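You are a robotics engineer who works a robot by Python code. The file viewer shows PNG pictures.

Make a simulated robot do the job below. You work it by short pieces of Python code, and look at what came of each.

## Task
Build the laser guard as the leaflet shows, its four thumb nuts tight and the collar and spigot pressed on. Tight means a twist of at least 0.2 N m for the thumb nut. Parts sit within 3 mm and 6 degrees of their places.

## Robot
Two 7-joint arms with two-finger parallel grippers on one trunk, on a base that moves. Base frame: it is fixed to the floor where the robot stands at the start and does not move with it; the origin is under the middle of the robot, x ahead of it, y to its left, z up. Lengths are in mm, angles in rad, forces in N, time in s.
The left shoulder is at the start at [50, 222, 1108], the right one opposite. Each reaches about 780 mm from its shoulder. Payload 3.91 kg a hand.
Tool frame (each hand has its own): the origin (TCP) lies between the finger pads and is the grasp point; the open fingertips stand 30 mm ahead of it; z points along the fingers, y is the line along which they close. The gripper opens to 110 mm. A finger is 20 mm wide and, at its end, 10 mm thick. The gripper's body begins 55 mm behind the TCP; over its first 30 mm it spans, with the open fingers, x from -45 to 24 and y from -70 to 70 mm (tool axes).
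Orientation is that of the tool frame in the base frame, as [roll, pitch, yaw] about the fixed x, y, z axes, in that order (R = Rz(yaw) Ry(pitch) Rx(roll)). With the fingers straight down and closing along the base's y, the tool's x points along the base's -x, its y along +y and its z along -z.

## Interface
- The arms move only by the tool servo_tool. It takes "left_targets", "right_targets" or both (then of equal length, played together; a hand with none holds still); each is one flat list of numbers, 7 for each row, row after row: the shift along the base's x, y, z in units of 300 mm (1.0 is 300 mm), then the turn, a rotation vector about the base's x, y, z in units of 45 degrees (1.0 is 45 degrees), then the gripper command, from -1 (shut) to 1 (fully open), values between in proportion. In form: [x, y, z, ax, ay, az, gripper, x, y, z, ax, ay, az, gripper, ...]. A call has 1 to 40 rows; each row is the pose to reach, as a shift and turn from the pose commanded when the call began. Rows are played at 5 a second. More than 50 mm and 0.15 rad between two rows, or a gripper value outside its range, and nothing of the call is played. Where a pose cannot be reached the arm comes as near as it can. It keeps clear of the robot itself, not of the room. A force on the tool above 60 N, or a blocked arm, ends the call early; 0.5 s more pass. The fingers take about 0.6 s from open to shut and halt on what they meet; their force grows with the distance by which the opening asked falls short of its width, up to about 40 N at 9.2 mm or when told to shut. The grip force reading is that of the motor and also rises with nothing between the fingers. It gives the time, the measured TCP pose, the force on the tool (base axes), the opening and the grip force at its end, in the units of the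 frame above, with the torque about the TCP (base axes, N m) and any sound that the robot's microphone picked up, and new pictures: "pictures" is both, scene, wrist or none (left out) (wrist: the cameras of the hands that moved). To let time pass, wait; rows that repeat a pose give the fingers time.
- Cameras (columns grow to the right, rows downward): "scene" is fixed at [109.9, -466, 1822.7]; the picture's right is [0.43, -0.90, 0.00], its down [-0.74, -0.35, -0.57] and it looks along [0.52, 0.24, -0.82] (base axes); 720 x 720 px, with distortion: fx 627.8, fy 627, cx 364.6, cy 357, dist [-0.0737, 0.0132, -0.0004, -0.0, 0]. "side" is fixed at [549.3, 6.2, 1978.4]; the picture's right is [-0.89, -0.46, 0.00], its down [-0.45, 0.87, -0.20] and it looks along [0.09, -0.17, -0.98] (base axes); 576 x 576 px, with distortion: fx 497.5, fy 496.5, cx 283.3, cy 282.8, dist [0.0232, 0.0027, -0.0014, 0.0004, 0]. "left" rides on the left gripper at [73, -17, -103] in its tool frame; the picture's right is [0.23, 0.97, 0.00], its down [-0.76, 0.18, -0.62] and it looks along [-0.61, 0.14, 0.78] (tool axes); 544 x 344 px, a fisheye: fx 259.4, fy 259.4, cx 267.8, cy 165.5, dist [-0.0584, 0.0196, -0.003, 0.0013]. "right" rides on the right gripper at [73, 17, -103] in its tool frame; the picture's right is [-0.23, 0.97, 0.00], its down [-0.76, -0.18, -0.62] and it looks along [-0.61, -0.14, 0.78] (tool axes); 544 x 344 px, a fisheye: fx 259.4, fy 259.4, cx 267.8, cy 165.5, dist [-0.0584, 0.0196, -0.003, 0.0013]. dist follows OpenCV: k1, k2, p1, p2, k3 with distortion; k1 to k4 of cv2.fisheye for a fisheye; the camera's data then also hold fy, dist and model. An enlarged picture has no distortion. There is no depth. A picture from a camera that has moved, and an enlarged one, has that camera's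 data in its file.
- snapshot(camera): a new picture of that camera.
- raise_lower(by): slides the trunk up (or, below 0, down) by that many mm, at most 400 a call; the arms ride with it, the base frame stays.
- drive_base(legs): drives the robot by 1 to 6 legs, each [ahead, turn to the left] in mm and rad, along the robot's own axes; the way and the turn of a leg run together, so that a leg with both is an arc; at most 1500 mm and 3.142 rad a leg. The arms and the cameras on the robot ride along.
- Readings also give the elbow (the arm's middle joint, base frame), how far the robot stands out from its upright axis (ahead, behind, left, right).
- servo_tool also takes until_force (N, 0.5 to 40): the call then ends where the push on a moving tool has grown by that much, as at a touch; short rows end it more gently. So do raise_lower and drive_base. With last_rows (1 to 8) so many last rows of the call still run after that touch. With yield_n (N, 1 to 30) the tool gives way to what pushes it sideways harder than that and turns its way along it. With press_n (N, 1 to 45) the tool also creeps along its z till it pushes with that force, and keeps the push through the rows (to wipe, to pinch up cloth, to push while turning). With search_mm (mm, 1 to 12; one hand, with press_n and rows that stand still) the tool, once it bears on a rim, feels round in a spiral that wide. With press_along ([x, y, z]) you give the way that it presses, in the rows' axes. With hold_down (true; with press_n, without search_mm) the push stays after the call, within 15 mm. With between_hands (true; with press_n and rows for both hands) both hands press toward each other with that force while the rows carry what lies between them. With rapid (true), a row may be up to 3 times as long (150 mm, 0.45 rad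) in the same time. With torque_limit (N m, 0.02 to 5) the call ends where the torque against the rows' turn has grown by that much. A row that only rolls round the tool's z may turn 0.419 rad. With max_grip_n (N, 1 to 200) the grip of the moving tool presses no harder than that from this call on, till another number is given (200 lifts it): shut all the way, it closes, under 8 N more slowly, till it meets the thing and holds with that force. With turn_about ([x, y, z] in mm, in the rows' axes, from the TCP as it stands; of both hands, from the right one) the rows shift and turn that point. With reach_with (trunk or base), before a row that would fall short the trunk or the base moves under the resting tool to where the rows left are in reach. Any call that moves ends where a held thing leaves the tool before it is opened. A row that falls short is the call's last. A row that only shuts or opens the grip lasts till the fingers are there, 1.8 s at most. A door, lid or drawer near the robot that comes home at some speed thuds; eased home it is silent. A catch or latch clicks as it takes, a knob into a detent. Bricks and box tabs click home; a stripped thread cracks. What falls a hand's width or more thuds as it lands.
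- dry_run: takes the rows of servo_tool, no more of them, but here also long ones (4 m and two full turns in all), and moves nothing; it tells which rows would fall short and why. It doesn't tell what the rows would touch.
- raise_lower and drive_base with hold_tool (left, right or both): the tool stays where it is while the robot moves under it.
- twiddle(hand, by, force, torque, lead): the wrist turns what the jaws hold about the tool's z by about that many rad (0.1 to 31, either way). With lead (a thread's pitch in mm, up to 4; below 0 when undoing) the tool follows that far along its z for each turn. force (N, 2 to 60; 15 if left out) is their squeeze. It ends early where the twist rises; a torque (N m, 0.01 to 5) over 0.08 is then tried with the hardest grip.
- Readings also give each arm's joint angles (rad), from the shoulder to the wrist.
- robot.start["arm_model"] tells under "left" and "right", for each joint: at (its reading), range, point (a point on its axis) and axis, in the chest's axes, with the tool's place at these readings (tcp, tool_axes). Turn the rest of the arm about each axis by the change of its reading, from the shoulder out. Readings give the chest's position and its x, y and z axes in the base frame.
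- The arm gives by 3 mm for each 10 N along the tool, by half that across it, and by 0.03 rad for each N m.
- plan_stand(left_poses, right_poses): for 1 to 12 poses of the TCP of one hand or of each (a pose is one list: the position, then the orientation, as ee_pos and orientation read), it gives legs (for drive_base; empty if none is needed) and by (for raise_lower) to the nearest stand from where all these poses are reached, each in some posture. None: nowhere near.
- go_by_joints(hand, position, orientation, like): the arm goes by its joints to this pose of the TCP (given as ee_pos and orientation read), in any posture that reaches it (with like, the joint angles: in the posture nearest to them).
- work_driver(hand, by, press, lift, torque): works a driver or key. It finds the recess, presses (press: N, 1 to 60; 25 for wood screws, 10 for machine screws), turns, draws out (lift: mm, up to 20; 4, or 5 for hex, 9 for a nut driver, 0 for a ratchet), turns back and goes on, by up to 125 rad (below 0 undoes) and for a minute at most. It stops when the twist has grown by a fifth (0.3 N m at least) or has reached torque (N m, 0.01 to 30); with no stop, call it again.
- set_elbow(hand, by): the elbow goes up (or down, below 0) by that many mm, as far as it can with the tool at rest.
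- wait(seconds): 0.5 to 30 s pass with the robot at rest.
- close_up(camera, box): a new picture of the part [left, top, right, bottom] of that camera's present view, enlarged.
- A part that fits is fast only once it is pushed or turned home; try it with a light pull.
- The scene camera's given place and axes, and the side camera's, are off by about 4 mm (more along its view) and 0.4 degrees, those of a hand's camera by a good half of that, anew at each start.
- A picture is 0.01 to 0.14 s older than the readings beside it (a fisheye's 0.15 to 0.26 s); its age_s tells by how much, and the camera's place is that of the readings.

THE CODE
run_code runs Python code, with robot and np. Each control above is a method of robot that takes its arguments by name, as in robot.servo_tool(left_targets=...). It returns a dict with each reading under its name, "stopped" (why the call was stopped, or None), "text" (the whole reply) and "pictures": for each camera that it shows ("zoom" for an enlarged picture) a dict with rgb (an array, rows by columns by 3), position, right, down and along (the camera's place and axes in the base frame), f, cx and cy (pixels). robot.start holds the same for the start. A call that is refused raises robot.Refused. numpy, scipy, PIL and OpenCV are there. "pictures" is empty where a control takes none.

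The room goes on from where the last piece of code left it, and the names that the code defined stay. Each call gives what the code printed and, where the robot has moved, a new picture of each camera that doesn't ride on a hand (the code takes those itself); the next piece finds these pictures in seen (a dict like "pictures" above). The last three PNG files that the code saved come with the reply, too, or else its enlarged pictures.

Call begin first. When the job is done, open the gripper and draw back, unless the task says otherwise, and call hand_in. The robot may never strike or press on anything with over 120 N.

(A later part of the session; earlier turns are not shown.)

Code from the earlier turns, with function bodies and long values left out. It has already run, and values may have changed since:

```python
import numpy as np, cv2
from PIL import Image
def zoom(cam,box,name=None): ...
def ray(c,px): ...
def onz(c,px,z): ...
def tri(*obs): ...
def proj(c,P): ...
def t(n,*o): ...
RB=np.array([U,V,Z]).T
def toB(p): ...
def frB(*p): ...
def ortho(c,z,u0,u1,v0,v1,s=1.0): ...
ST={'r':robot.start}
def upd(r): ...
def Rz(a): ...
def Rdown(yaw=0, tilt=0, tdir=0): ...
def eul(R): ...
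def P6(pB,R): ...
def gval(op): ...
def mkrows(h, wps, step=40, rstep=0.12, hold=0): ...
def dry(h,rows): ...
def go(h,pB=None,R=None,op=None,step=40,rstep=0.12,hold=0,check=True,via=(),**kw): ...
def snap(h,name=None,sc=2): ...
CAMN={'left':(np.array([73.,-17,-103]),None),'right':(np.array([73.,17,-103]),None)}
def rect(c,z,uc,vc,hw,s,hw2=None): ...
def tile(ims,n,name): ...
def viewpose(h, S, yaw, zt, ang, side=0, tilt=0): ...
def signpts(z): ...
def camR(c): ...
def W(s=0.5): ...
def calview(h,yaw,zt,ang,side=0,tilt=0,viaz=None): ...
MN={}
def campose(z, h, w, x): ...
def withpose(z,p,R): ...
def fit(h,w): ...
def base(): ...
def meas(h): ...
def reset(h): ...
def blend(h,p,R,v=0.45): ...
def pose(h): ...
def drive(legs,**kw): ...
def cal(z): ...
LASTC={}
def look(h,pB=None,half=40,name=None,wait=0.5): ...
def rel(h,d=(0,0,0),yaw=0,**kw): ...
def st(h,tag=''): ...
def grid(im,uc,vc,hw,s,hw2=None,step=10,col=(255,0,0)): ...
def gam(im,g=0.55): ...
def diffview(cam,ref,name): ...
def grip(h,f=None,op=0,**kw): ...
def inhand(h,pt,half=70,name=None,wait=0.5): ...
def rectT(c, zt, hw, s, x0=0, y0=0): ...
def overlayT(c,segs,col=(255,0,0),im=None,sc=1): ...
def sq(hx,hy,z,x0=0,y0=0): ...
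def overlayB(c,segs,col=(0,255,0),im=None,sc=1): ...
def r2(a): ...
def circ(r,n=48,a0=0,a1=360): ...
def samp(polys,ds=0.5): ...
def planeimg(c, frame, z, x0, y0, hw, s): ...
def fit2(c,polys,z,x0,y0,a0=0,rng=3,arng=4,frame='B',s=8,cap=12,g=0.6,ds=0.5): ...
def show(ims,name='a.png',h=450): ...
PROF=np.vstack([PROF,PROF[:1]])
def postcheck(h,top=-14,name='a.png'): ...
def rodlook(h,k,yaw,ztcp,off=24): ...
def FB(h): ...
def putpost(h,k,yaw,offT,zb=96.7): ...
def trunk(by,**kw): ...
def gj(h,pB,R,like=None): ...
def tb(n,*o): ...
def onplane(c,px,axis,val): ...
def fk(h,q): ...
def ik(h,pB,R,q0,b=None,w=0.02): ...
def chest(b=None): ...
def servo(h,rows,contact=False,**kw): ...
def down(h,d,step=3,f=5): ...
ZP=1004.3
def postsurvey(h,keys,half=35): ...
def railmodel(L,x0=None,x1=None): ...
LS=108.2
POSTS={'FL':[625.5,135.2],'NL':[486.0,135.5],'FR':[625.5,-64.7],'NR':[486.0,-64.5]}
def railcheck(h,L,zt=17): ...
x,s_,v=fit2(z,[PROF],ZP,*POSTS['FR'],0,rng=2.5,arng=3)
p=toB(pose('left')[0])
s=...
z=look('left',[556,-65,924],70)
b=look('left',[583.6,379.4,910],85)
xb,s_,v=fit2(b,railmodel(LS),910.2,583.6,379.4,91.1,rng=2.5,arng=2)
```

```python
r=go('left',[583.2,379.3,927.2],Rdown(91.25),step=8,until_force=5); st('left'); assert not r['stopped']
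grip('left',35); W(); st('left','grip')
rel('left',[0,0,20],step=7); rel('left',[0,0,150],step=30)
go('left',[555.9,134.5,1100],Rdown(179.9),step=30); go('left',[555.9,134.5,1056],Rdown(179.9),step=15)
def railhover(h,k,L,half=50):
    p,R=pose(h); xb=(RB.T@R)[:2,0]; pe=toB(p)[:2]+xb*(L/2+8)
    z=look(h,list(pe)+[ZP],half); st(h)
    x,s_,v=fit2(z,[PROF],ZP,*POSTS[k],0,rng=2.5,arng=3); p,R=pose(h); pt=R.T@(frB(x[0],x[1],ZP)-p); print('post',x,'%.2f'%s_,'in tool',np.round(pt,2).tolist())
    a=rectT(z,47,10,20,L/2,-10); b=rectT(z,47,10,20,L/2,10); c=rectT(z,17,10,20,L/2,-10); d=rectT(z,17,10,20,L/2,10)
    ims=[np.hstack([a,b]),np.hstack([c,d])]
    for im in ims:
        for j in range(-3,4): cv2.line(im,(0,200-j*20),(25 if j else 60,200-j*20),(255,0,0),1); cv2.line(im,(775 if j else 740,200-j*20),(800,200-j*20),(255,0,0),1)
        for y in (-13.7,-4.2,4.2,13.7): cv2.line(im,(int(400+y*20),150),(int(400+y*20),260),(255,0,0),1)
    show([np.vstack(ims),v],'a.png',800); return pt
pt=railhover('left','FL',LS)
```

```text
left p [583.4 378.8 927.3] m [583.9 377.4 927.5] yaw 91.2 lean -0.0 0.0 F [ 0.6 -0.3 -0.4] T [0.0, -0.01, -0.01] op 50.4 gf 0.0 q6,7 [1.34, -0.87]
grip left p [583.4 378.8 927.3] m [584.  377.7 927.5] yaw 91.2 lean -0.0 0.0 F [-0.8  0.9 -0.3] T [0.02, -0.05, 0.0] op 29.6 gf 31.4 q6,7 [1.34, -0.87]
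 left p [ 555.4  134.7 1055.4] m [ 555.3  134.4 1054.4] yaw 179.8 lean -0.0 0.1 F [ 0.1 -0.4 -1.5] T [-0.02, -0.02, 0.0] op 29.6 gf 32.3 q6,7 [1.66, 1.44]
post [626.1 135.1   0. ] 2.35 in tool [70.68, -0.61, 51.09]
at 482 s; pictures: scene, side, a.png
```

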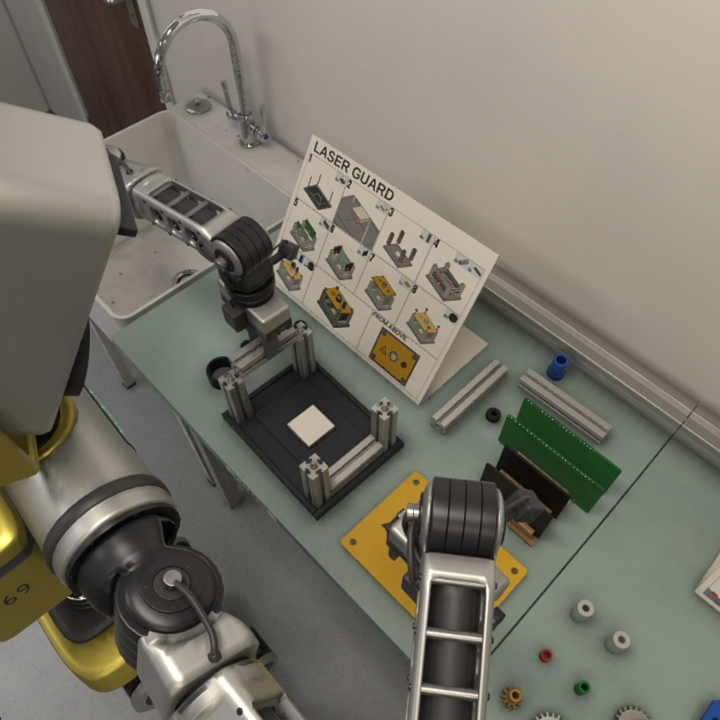

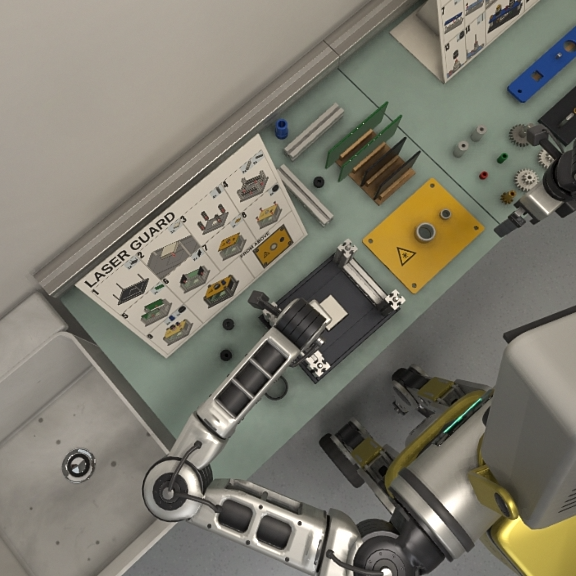

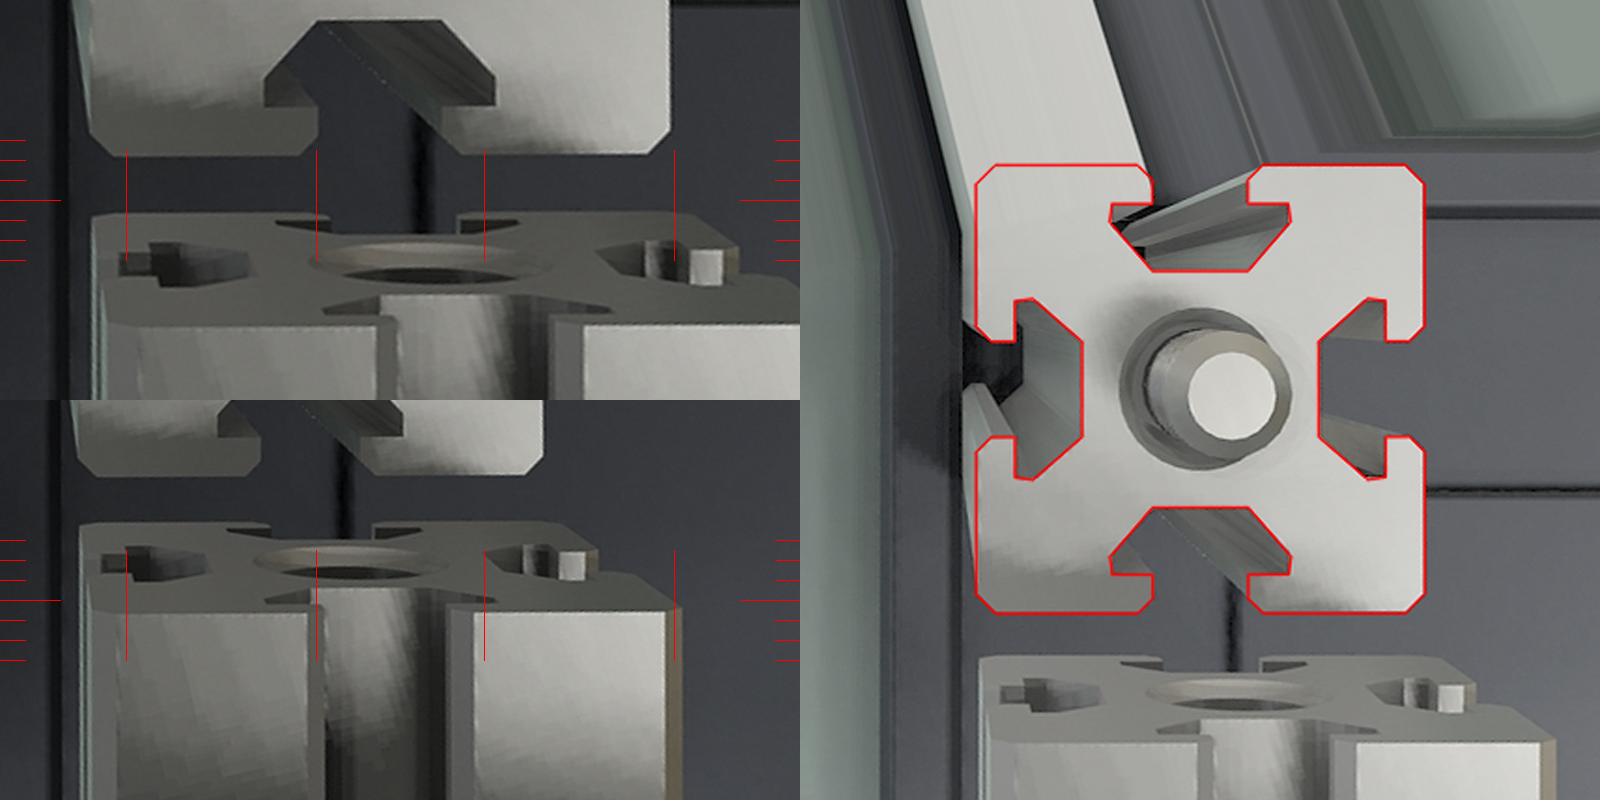

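```python
rel('left',[1.45,0.15,0],yaw=0.1,contact=True); W()
s=down('left',14,step=1.2,f=3)
if not s: s=down('left',89,step=4,f=5)
if not s: s=down('left',17,step=1.2,f=7)
c=look('left',name='a.png',wait=0); st('left')
```

```text
down left p [ 556.9  134.8 1041.4] m [ 557.6  133.8 1040.5] yaw 179.9 lean -0.0 0.1 F [ 0.8  0.5 -1.7] T [0.01, 0.05, 0.01] op 29.6 gf 31.9 q6,7 [1.64, 1.43]
down left p [556.9 134.8 952.4] m [557.7 134.5 951.9] yaw 179.9 lean -0.0 0.1 F [-0.4  0.  -0.9] T [-0.0, 0.01, 0.02] op 29.6 gf 31.9 q6,7 [1.48, 1.41]
  !! stopped in row 14 (left hand): the force on the tool changed by as much as was asked; the commanded  of 15 rows []
down left p [558.1 133.3 942.6] m [558.1 133.3 942.6] yaw 179.9 lean -0.3 0.0 F [0.2 0.3 0.2] T [-0.01, -0.02, 0.01] op 29.6 gf 31.6 q6,7 [1.47, 1.4]
 left p [558.1 133.4 942.1] m [558.1 133.3 942.6] yaw 179.9 lean -0.3 -0.1 F [0.2 0.3 0.2] T [-0.01, -0.02, 0.01] op 29.6 gf 31.6 q6,7 [1.47, 1.4]
at 496 s; pictures: scene, side, a.png
```

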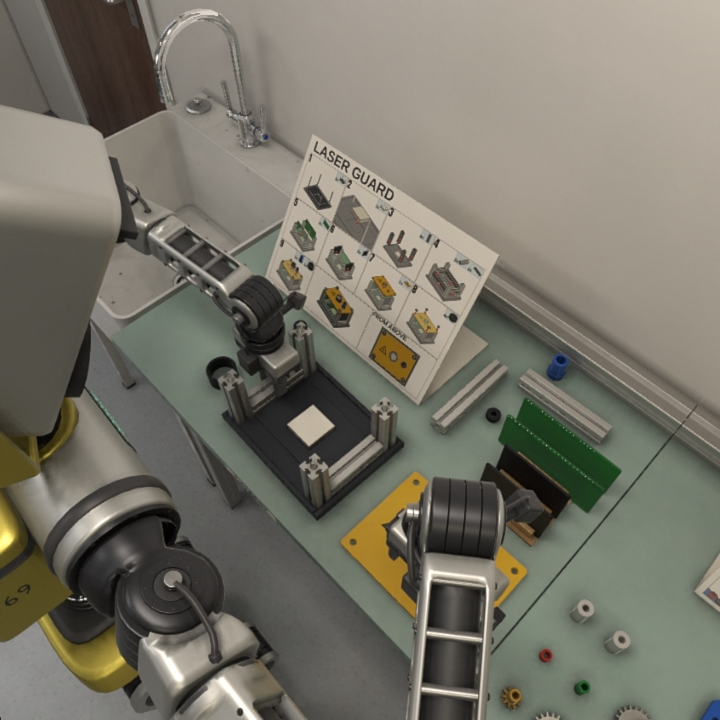

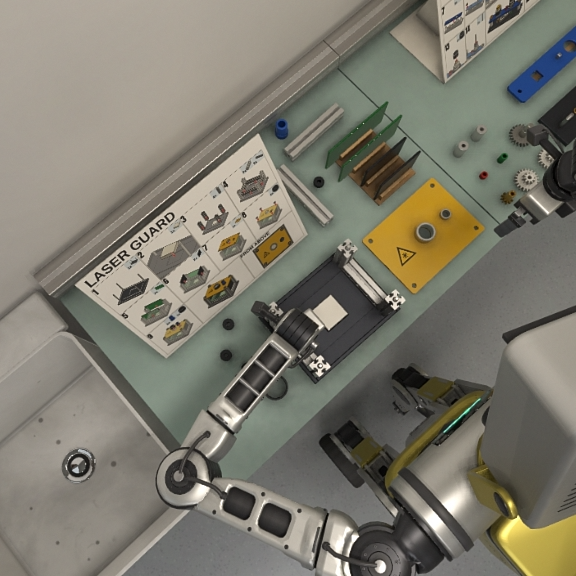

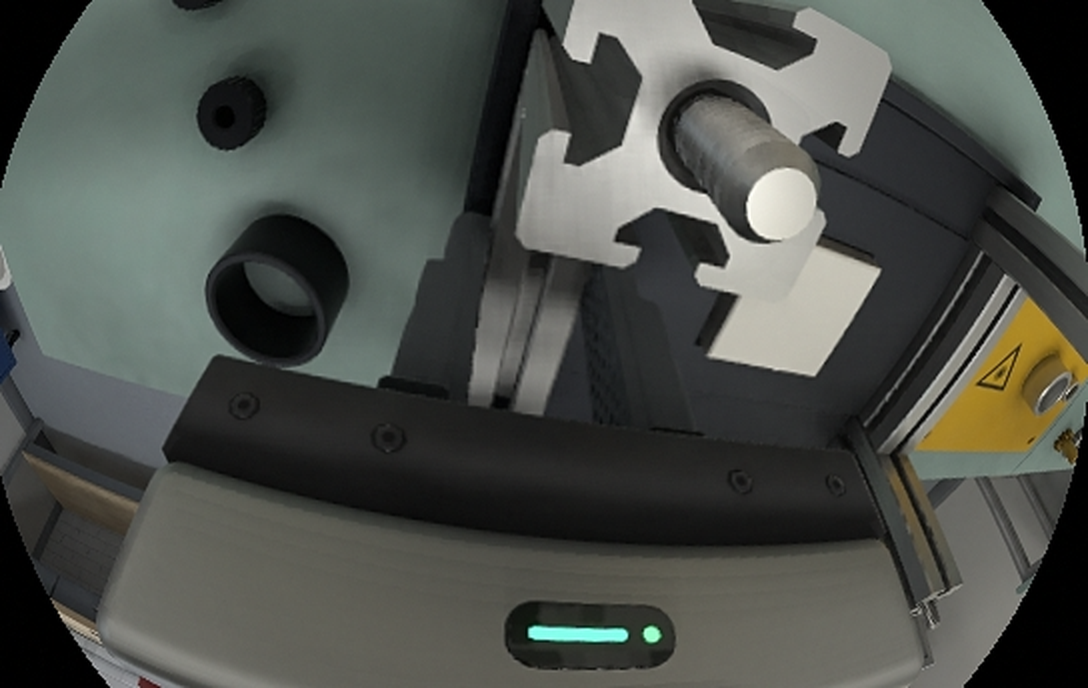

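```python
grip('left',op=46); rel('left',[0,0,40],step=10); rel('left',[0,0,130],step=30)
go('left',[480,380,1140],Rdown(170))
go('right',[745,-135,1120],Rdown(-180),op=110); st('right'); print(ST['r']['right_joint angles'],toB(ST['r']['right_elbow']))
a1=look('right',[790,-100,910],90)
Image.fromarray(grid(rect(a1,910.2,800,-110,100,4,80),800,-110,100,4,80)).save('a.png')
c=look('right',name='b.png',wait=0)
```

```text
right p [ 745.3 -134.  1119.9] m [ 745.5 -133.4 1119.8] yaw 180.0 lean -0.0 -0.1 F [-0.3  0.5  0.8] T [-0.0, -0.02, 0.01] op 109.4 gf 0.1 q6,7 [1.78, 0.67]
[1.635, 0.452, -1.391, 1.126, -1.609, 1.784, 0.667] [ 511.5 -291.8 1248.1]
at 504 s; pictures: scene, side, a.png, b.png
```

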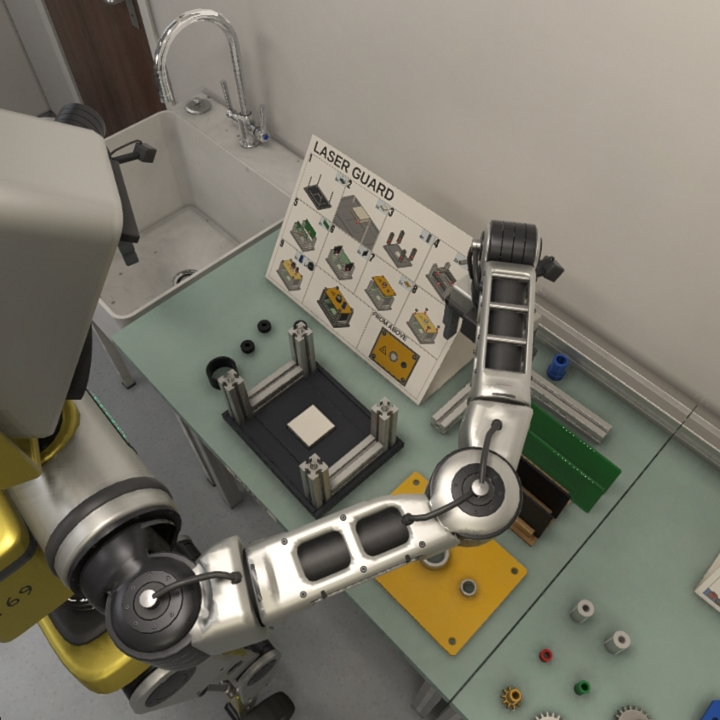

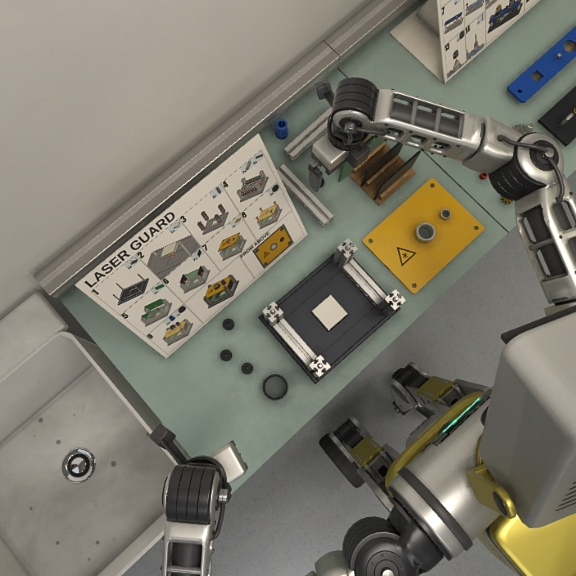

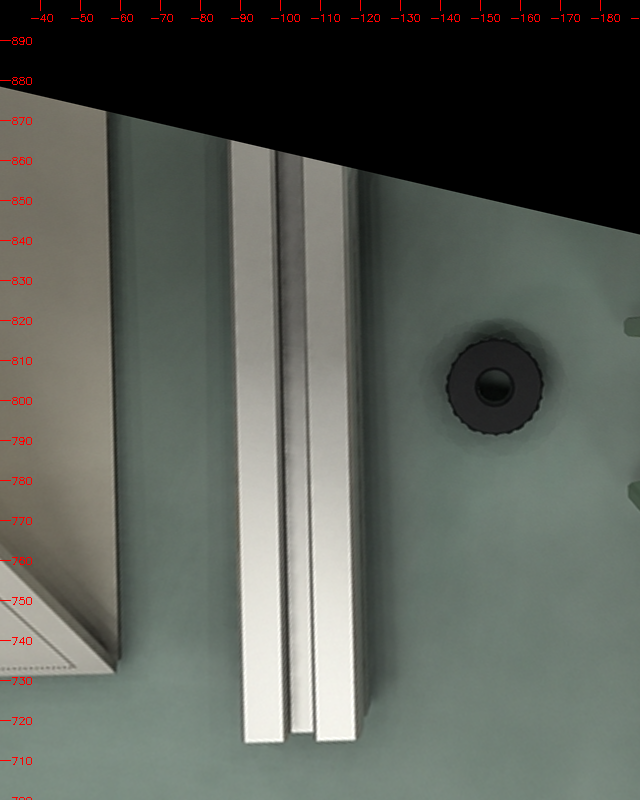

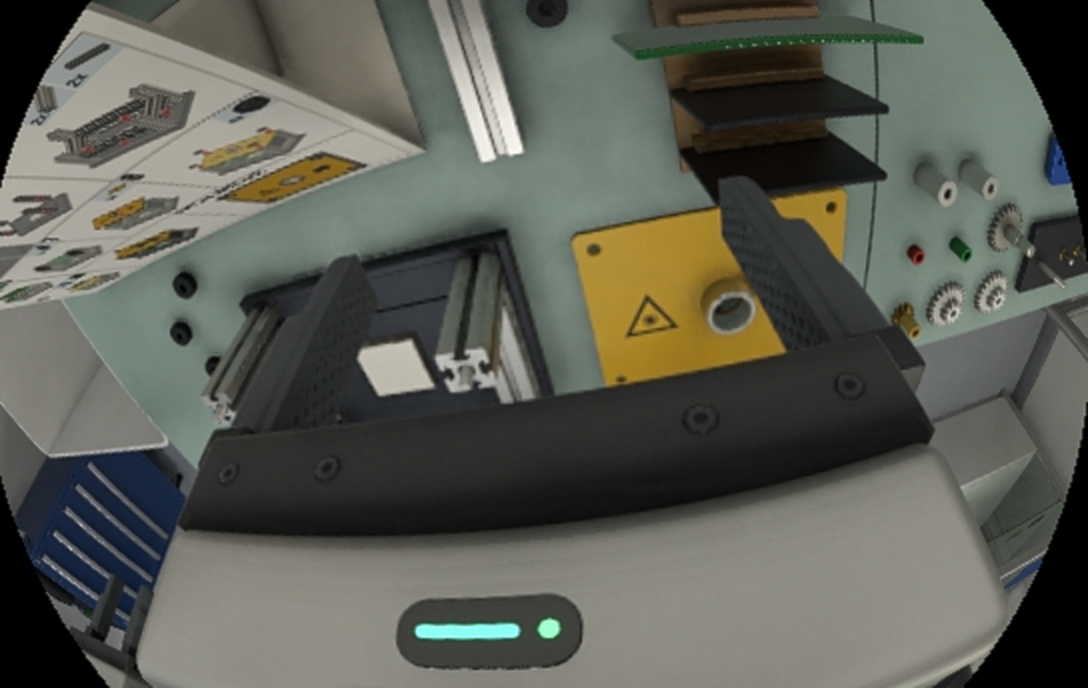

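```python
LL=168.2
go('right',[742,-104.3,1100],Rdown(-178.65),op=48); go('right',[742,-104.3,1000],Rdown(-178.65),step=15,until_force=6)
b=look('right',[750,-104,910],85); st('right')
xb,s_,v=fit2(b,railmodel(LL,None,10),910.2,798.7,-103,1.35,rng=2.5,arng=1.5,s=5); print(xb,s_); show([v],'a.png',700)
assert s_>1.0 and abs(xb[1]+103)<2
R_=Rdown(-180+xb[2]); g=xb[:2]+r2(xb[2])@[-54,0]
r=go('right',list(g)+[925],R_,step=5,until_force=4); st('right'); assert not r['stopped']
grip('right',40); W(); st('right','grip')
rel('right',[0,0,3],contact=True); rel('right',[-54,-14,0],step=6,contact=True,until_force=8); W(); st('right')
s=down('right',6,step=0.8,f=4)
grip('right',op=48); rel('right',[0,0,45],step=12)
go('right',[742,-117,1010],R_,step=15)
b=look('right',[745,-117,910],110); st('right')
xb,s_,v=fit2(b,railmodel(LL),910.2,xb[0]-54,xb[1]-14,xb[2],rng=3,arng=2,s=5); print(xb,s_); show([v],'b.png',900)
```

```text
right p [ 741.9 -105.2  999.3] m [ 740.8 -106.8  999.3] yaw -178.7 lean 0.1 0.1 F [ 0.8 -0.6  0.4] T [0.04, 0.05, 0.02] op 47.6 gf 0.0 q6,7 [1.57, 0.71]
[ 799.4 -103.6    1.3] 1.9957054802444167
 right p [ 745.3 -105.   925.2] m [ 745.  -105.6  925.6] yaw -178.7 lean 0.0 0.0 F [-0.2 -0.3 -0.3] T [0.01, -0.01, -0.02] op 47.6 gf 0.1 q6,7 [1.43, 0.66]
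grip right p [ 745.3 -105.   925.2] m [ 745.2 -105.2  925.7] yaw -178.7 lean 0.0 0.0 F [ 0.1  0.4 -0.4] T [-0.02, -0.04, 0.0] op 29.5 gf 40.4 q6,7 [1.44, 0.66]
 right p [ 691.3 -119.   928.2] m [ 690.1 -118.9  928. ] yaw -178.7 lean 0.0 0.0 F [ 0.9  0.1 -3. ] T [-0.02, 0.15, -0.03] op 29.5 gf 39.9 q6,7 [1.45, 0.83]
  !! stopped in row 8 (right hand): the force on the tool changed by as much as was asked; the commanded  of 8 rows []
down right p [ 691.6 -119.6  924.7] m [ 691.6 -119.6  924.7] yaw -178.6 lean -0.1 -0.1 F [ 0.3  0.6 -0.5] T [0.0, -0.03, 0.01] op 29.5 gf 39.9 q6,7 [1.44, 0.83]
 right p [ 742.6 -116.5 1009.4] m [ 742.9 -115.6 1008.6] yaw -178.6 lean -0.0 -0.1 F [-1.   0.3  0. ] T [0.02, 0.04, 0.0] op 47.4 gf 0.1 q6,7 [1.59, 0.69]
[ 745.5 -117.     1.5] 2.128798964376991
at 526 s; pictures: scene, side, a.png, b.png
```

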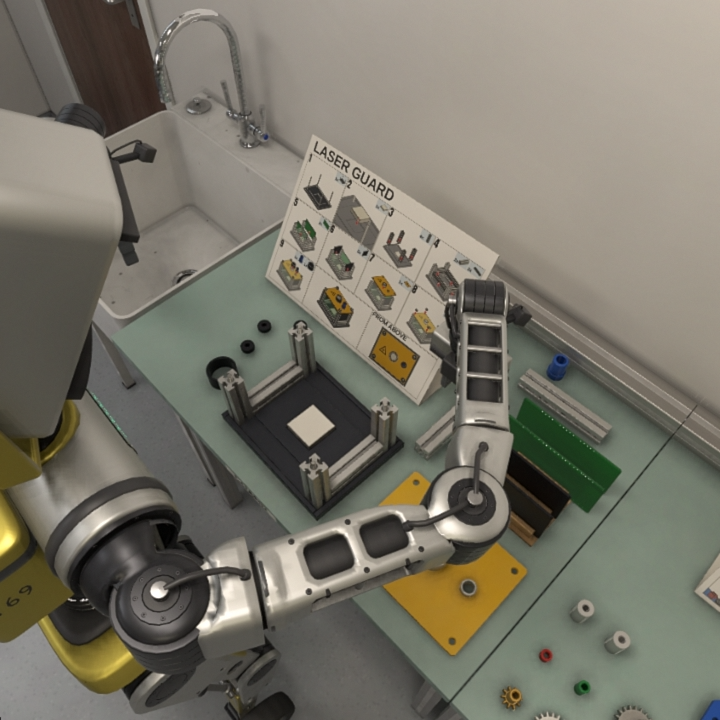

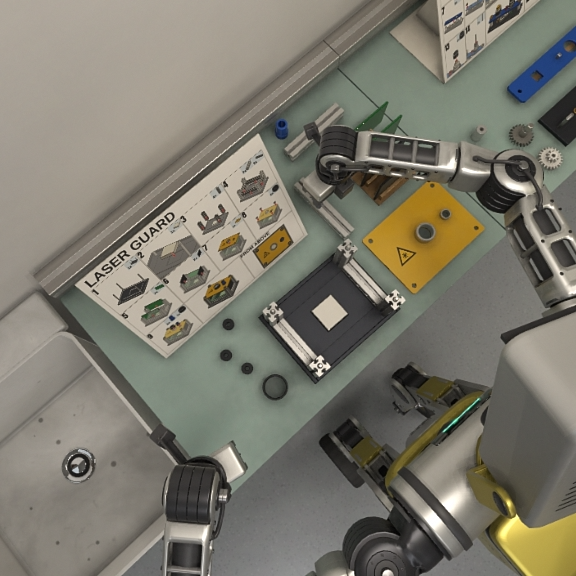

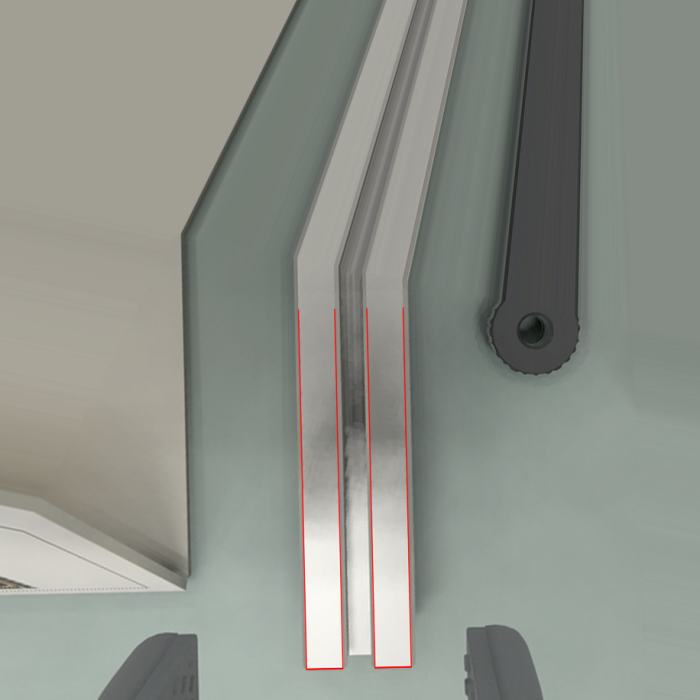

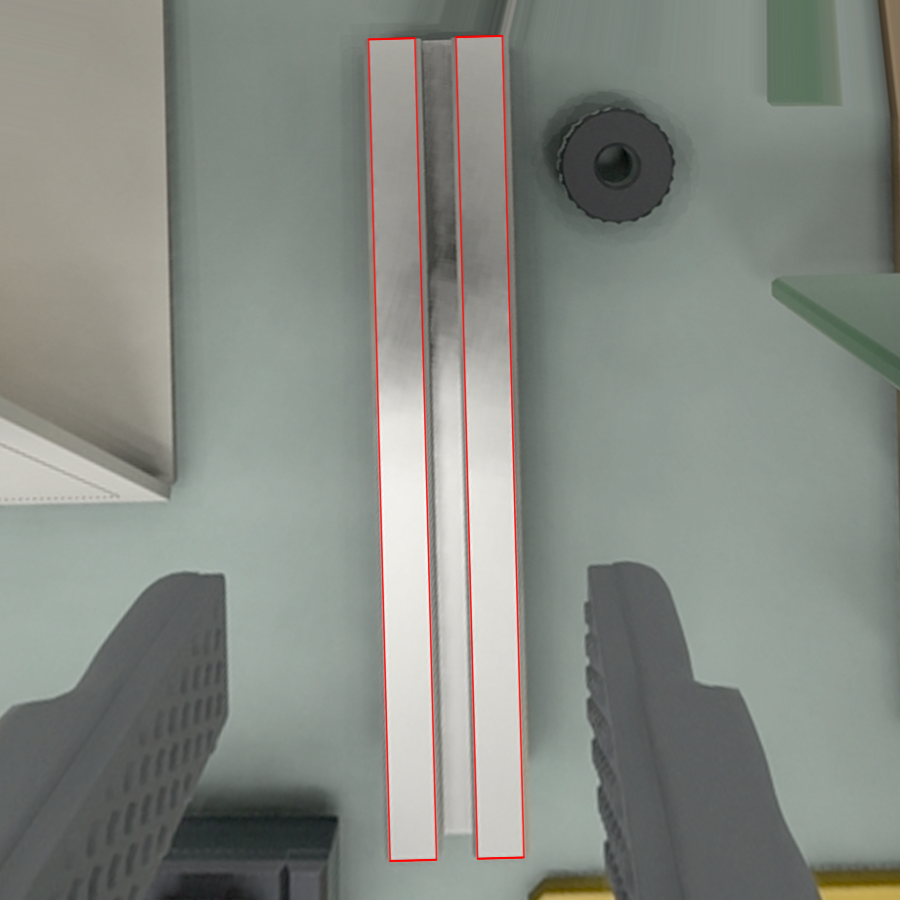

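```python
def look(h,pB=None,half=40,name=None,wait=0.5):
    if wait: W(wait)
    c=dict(robot.snapshot(camera=h)['pictures'][h])
    if h in ('left','right'):
        key=tuple(c['position'])
        if LASTC.get(h)!=key:
            Rt=camR(c)@MN[h].T; blend(h,np.array(c['position'])-Rt@CAMN[h][0],Rt,0.35); LASTC[h]=key
    if pB is None:
        z=c
        if name: Image.fromarray(c['rgb']).resize((c['rgb'].shape[1]*2,c['rgb'].shape[0]*2),Image.LANCZOS).save(name)
    else:
        px=proj(c,frB(pB)); Wd,H=c['rgb'].shape[1],c['rgb'].shape[0]
        px=np.clip(px,[half,10],[Wd-half,H-10]); hv=min(half,px[1],H-px[1])
        z=dict(zoom(h,[px[0]-half,px[1]-hv,px[0]+half,px[1]+hv],name))
    z['hand']=h
    if h in ('left','right'):
        z['tp'],z['tR']=pose(h); z=cal(z)
    return z
r=go('right',[745.5,-117,927.2],Rdown(-178.5),step=5,until_force=4); st('right'); assert not r['stopped']
grip('right',40); W(); st('right','grip')
rel('right',[0,0,20],step=7); rel('right',[0,-10,160],step=30)
go('right',[620,-127,1110],Rdown(-178.5),step=30)
go('right',[486.3,34.6,1100],Rdown(-90.1),step=30); go('right',[486.3,34.6,1056],Rdown(-90.1),step=15)
pt=railhover('right','NL',LL,75)
```

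```text
right p [ 745.7 -117.2  927.2] m [ 746.2 -117.8  927.2] yaw -178.5 lean -0.0 -0.0 F [0.8 0.3 0.3] T [-0.01, 0.02, 0.0] op 47.4 gf 0.1 q6,7 [1.44, 0.64]
grip right p [ 745.7 -117.2  927.2] m [ 745.  -117.8  927. ] yaw -178.5 lean -0.0 -0.0 F [ 0.5 -0.7  3.8] T [0.05, -0.02, 0.02] op 29.5 gf 40.5 q6,7 [1.44, 0.65]
 right p [ 486.8   35.2 1055.6] m [ 486.5   35.3 1054.8] yaw -90.1 lean -0.1 0.0 F [ 0.   0.2 -2.3] T [-0.01, 0.02, 0.03] op 29.5 gf 40.3 q6,7 [1.68, 0.21]
post [486.5 135.4   0.1] 1.54 in tool [100.09, -0.53, 51.35]
at 540 s; pictures: scene, side, a.png
```

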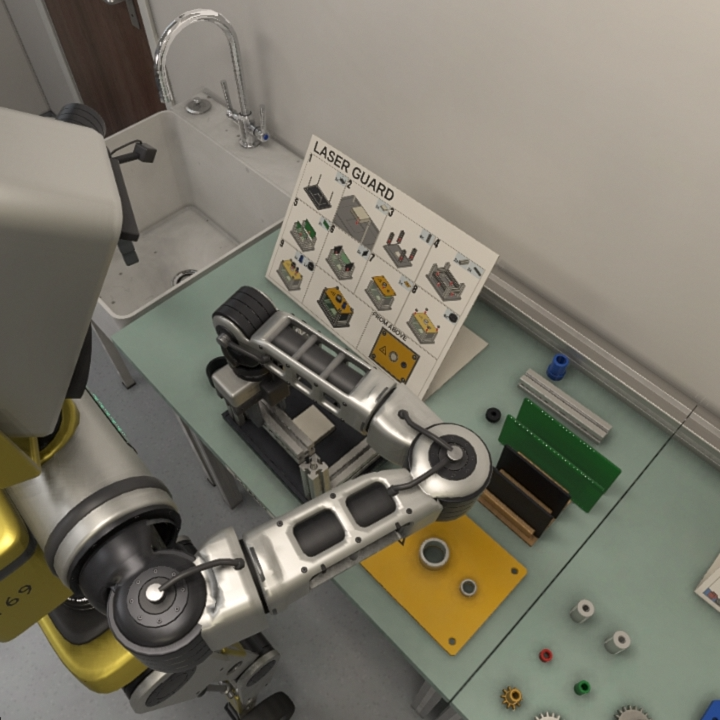

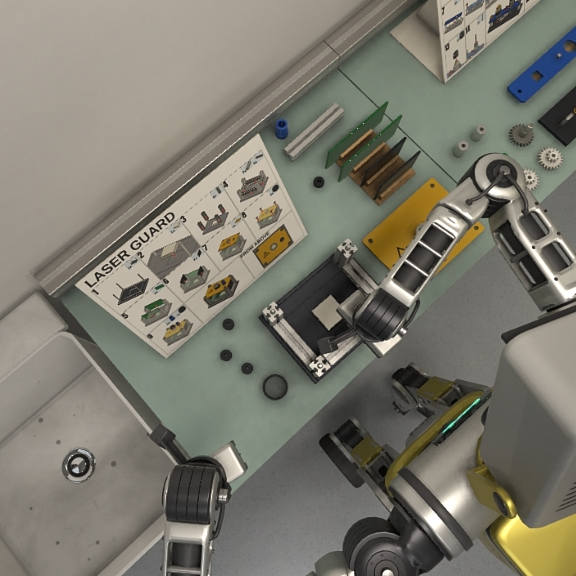

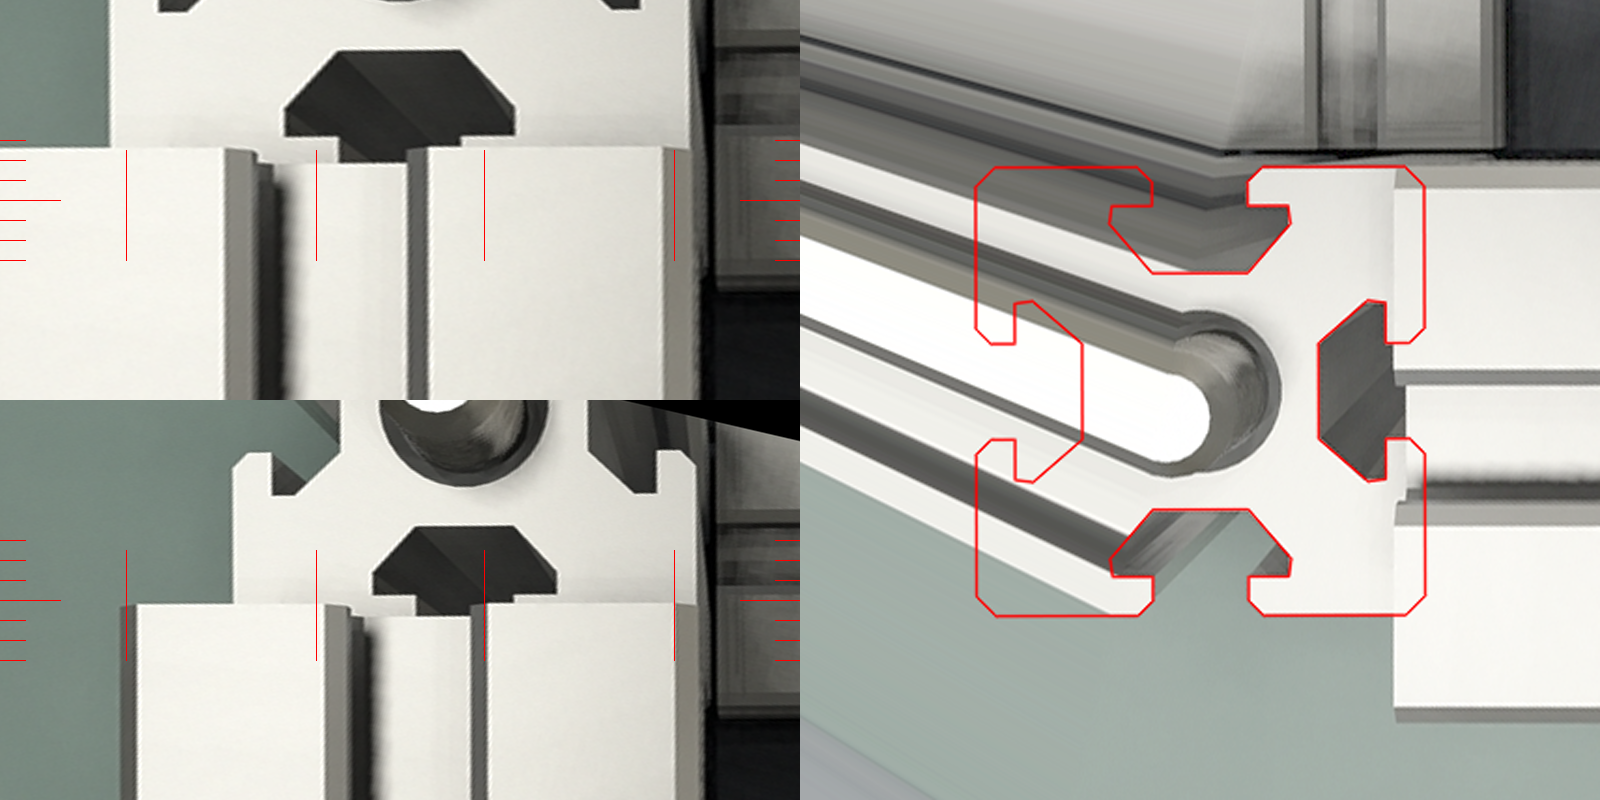

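```python
rel('right',[-0.8,0.3,0],contact=True); W()
print(dry('right',mkrows('right',[(pose('right')[0]-[0,0,120],None,None)],step=10))['text'])
s=down('right',14,step=1.2,f=3)
if not s: s=down('right',89,step=4,f=5)
if not s: s=down('right',17,step=1.2,f=7)
c=look('right',name='a.png',wait=0); st('right')
```

```text
every row is in reach
down right p [ 486.    35.5 1041.6] m [ 485.7   35.8 1043.3] yaw -90.1 lean -0.1 0.0 F [ 0.6 -0.2 -3.1] T [0.01, -0.04, -0.01] op 29.5 gf 39.3 q6,7 [1.66, 0.21]
down right p [486.   35.5 952.6] m [484.5  34.1 952.7] yaw -90.1 lean -0.1 0.0 F [ 0.1 -0.5 -2.4] T [0.01, -0.01, 0.02] op 29.5 gf 39.8 q6,7 [1.53, 0.18]
  !! stopped in row 13 (right hand): the force on the tool changed by as much as was asked; the commanded of 15 rows []
down right p [485.1  34.4 943.1] m [485.1  34.4 943.1] yaw -90.2 lean -0.1 0.2 F [-0.8 -0.2 -2. ] T [0.03, -0.02, 0.03] op 29.5 gf 39.6 q6,7 [1.51, 0.18]
 right p [485.2  35.3 943.3] m [485.1  34.4 943.1] yaw -90.2 lean -0.1 0.1 F [-0.8 -0.2 -2. ] T [0.03, -0.02, 0.03] op 29.5 gf 39.6 q6,7 [1.51, 0.18]
at 553 s; pictures: scene, side, a.png
```

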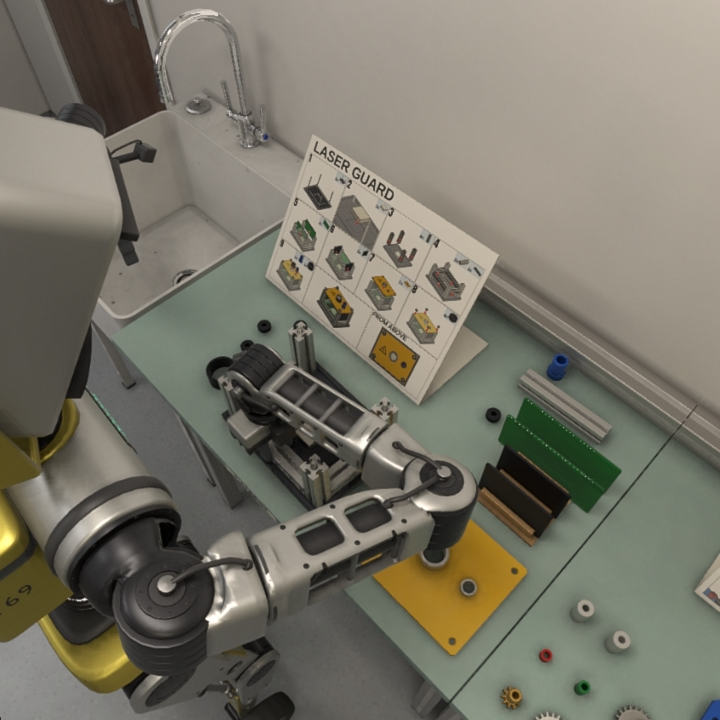

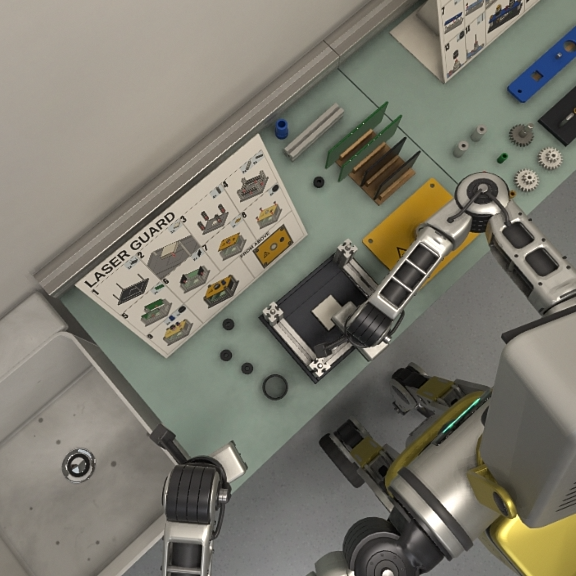

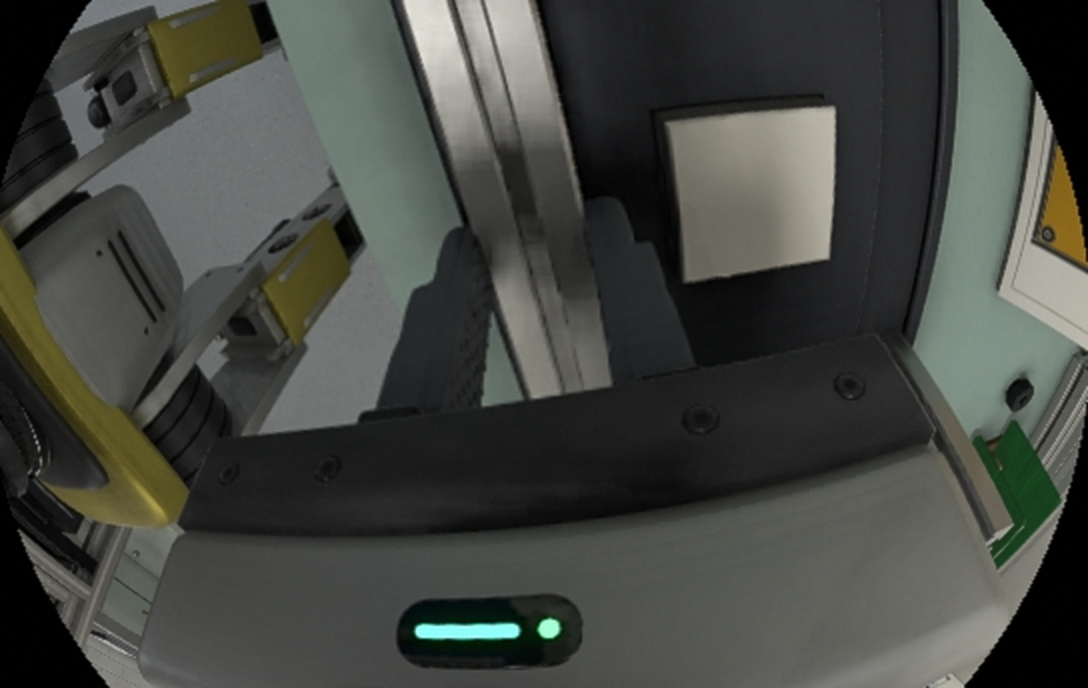

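```python
s=down('right',6,step=0.6,f=9)
grip('right',op=46); rel('right',[0,0,40],step=10); rel('right',[0,0,130],step=30)
go('right',[530,10,1120],Rdown(-180))
z=look('right',[500,35,924],130); st('right')
Image.fromarray(grid(gam(rect(z,924.4,510,35,50,5,125)),510,35,50,5,125)).save('b.png')
x,s_,v=fit2(z,railmodel(LL),924.4,486,35,90,rng=2.5,arng=1.5,s=5); print(x,s_)
for zz in (922,924.4,927,929.4): print(zz,fit2(z,railmodel(LL),zz,486,35,90,rng=3,arng=1,s=5)[:2])
```

```text
!! stopped in row 8 (right hand): the force on the tool changed by as much as was asked; the commanded  of 10 rows []
down right p [484.9  34.3 943.1] m [485.1  34.5 943.2] yaw -90.2 lean -0.1 0.2 F [ 0.1 -0.4 -2.1] T [0.02, 0.03, -0.02] op 29.5 gf 39.9 q6,7 [1.51, 0.18]
 right p [ 530.4    9.9 1119.8] m [ 529.9    9.6 1119.5] yaw 179.9 lean -0.3 0.0 F [ 0.9 -0.5  0.6] T [0.01, 0.0, -0.02] op 46.4 gf 0.0 q6,7 [1.65, 1.58]
[486.7  35.   90. ] 1.9952490640451344
922 (array([485.8,  34.3,  90. ]), 1.817482873265229)
924.4 (array([486.7,  34.9,  90. ]), 1.996410392983471)
927 (array([487.7,  34.7,  90. ]), 1.9574155359835015)
929.4 (array([488.7,  35.3,  90. ]), 1.8586898798926117)
at 562 s; pictures: scene, side, b.png
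```

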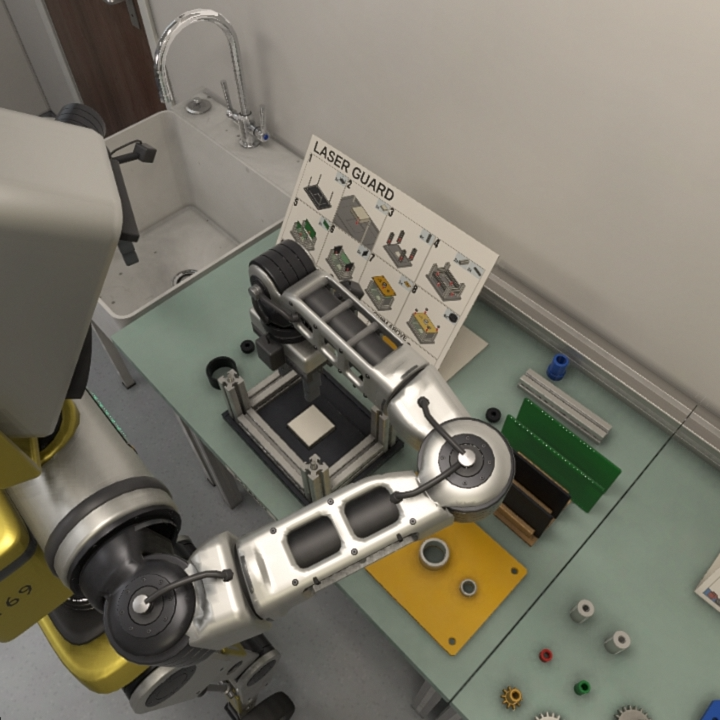

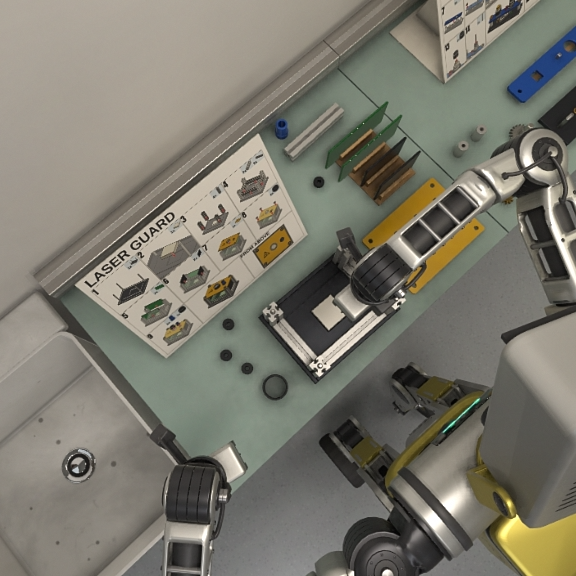

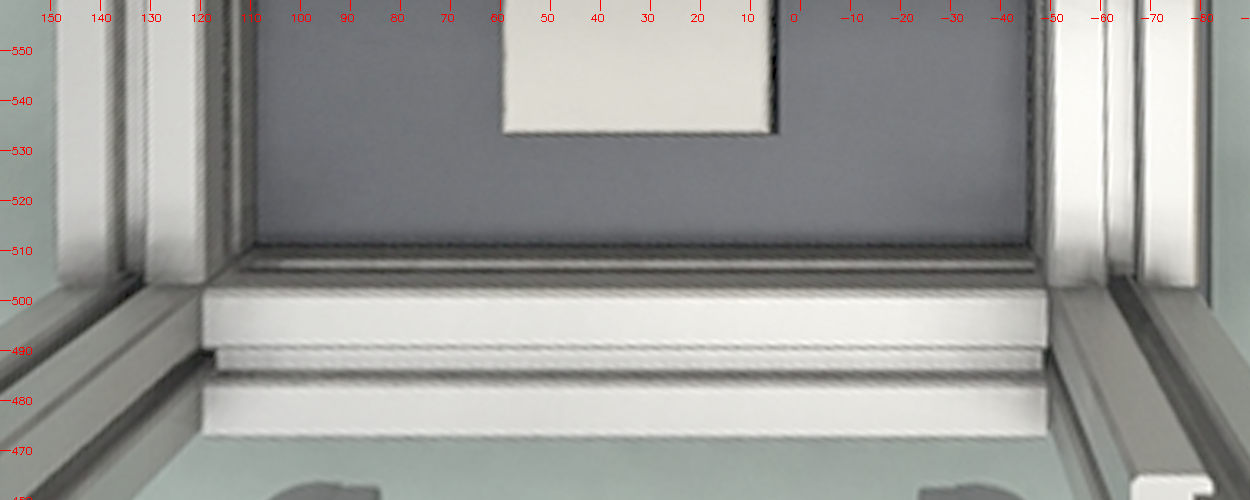

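```python
go('right',[480,-300,1150],Rdown(-180),op=110); st('left'); print(toB(ST['r']['left_elbow']),toB(ST['r']['right_elbow']))
u,v,hd=base()
r=drive([[0,np.radians(-88)-hd],[85,0]])
u,v,hd=base()
if not r['stopped']: r=drive([[0,np.radians(45)-hd]])
st('left'); st('right')
for p,R in (([903,-225,927],Rdown(-90)),([903,-225,927],Rdown(-270)),([955,-171,935],Rdown(-180)),([626,35,942],Rdown(-90))):
    q,e,el,wr=ik('right',p,R,[1.6,1.2,-1.6,1,-1.4,1.4,0]); print(p,np.round(q,2).tolist(),round(e,2),el,wr)
```

```text
left p [ 479.6  380.4 1139.1] m [ 479.1  380.7 1137.8] yaw 170.1 lean 0.1 0.0 F [-0.1  0.3 -0.3] T [0.01, -0.03, 0.01] op 46.3 gf 0.0 q6,7 [1.87, 0.62]
[ 275.2  562.2 1240.2] [ 268.4 -475.9 1240.3]
base [193.6  45.9] hd -0.5 chest z 1231.6 out [394.0, 293.0, 582.0, 581.0]
base [194.4 -42.9] hd -88.3 chest z 1229.4 out [394.0, 293.0, 582.0, 581.0]
base [194.4 -42.9] hd -88.3 chest z 1229.4 out [394.0, 293.0, 582.0, 581.0]
base [188.2 -39. ] hd 45.1 chest z 1229.4 out [395.0, 293.0, 582.0, 581.0]
 left p [ 151.   402.6 1139. ] m [ 151.   402.6 1139. ] yaw -143.9 lean -0.0 0.0 F [-0.3 -0.2  0.4] T [-0.01, -0.02, -0.02] op 46.3 gf 0.0 q6,7 [1.87, 0.62]
 right p [ 641.7  -70.3 1149.5] m [ 641.7  -70.3 1149.5] yaw -134.1 lean 0.1 0.0 F [0.8 0.2 0. ] T [-0.01, -0.03, 0.0] op 109.5 gf 0.0 q6,7 [1.9, 0.77]
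[903, -225, 927] [1.35, 1.38, -1.73, 0.99, -1.39, 1.23, -1.19] 0.0 [ 642.7 -309.1 1209.3] [ 903.  -225.1 1117. ]
[903, -225, 927] [1.39, 1.37, -1.79, 0.99, -1.38, 1.22, 1.95] 0.0 [ 643.2 -308.5 1211.3] [ 902.9 -225.  1117. ]
[955, -171, 935] [1.34, 1.02, -1.65, 0.45, -1.37, 1.34, 0.21] 0.0 [ 675.9 -210.8 1187.6] [ 954.9 -171.1 1125. ]
[626, 35, 942] [1.43, 1.13, -1.76, 2.1, -1.79, 1.33, 0.23] 0.0 [ 671.2 -240.6 1205.4] [ 626.1   34.9 1132. ]
at 576 s; pictures: scene, side
```

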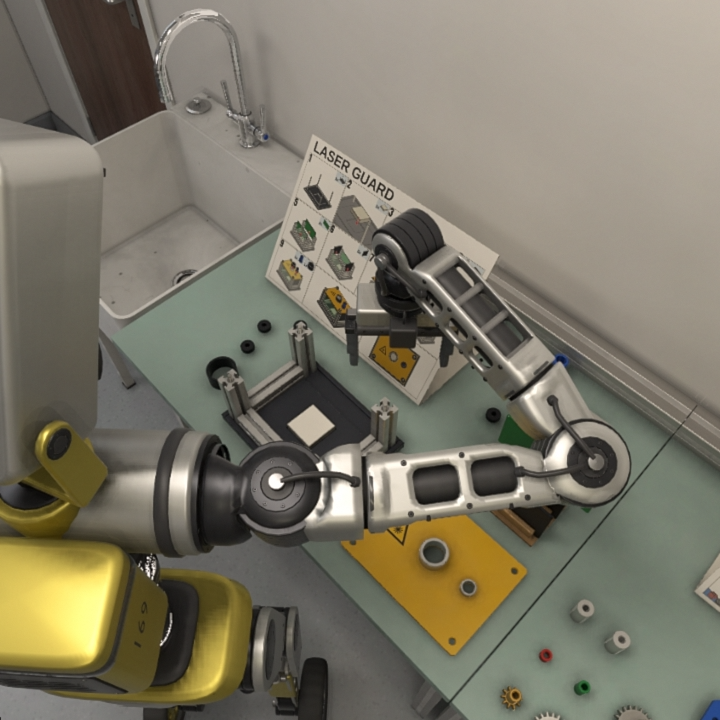

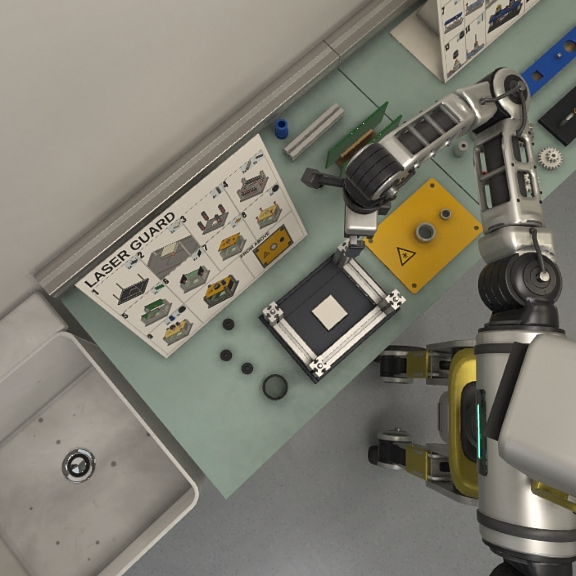

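```python
go('right',[880,-230,1090],Rdown(-90),via=[([700,-230,1130],None)],step=30); st('right'); print(toB(ST['r']['right_elbow']))
a1=look('right',[903,-215,910],110)
Image.fromarray(grid(rect(a1,910.2,903,-225,90,4,115),903,-225,90,4,115)).save('a.png')
c=look('right',name='b.png',wait=0)
```

```text
right p [ 880.6 -230.9 1089.5] m [ 881.1 -231.5 1089.2] yaw -90.1 lean 0.0 0.1 F [ 0.2 -0.9  0.3] T [0.02, -0.0, 0.01] op 109.5 gf 0.0 q6,7 [1.75, -1.09]
[ 620.5 -342.5 1227.6]
at 580 s; pictures: scene, side, a.png, b.png
```

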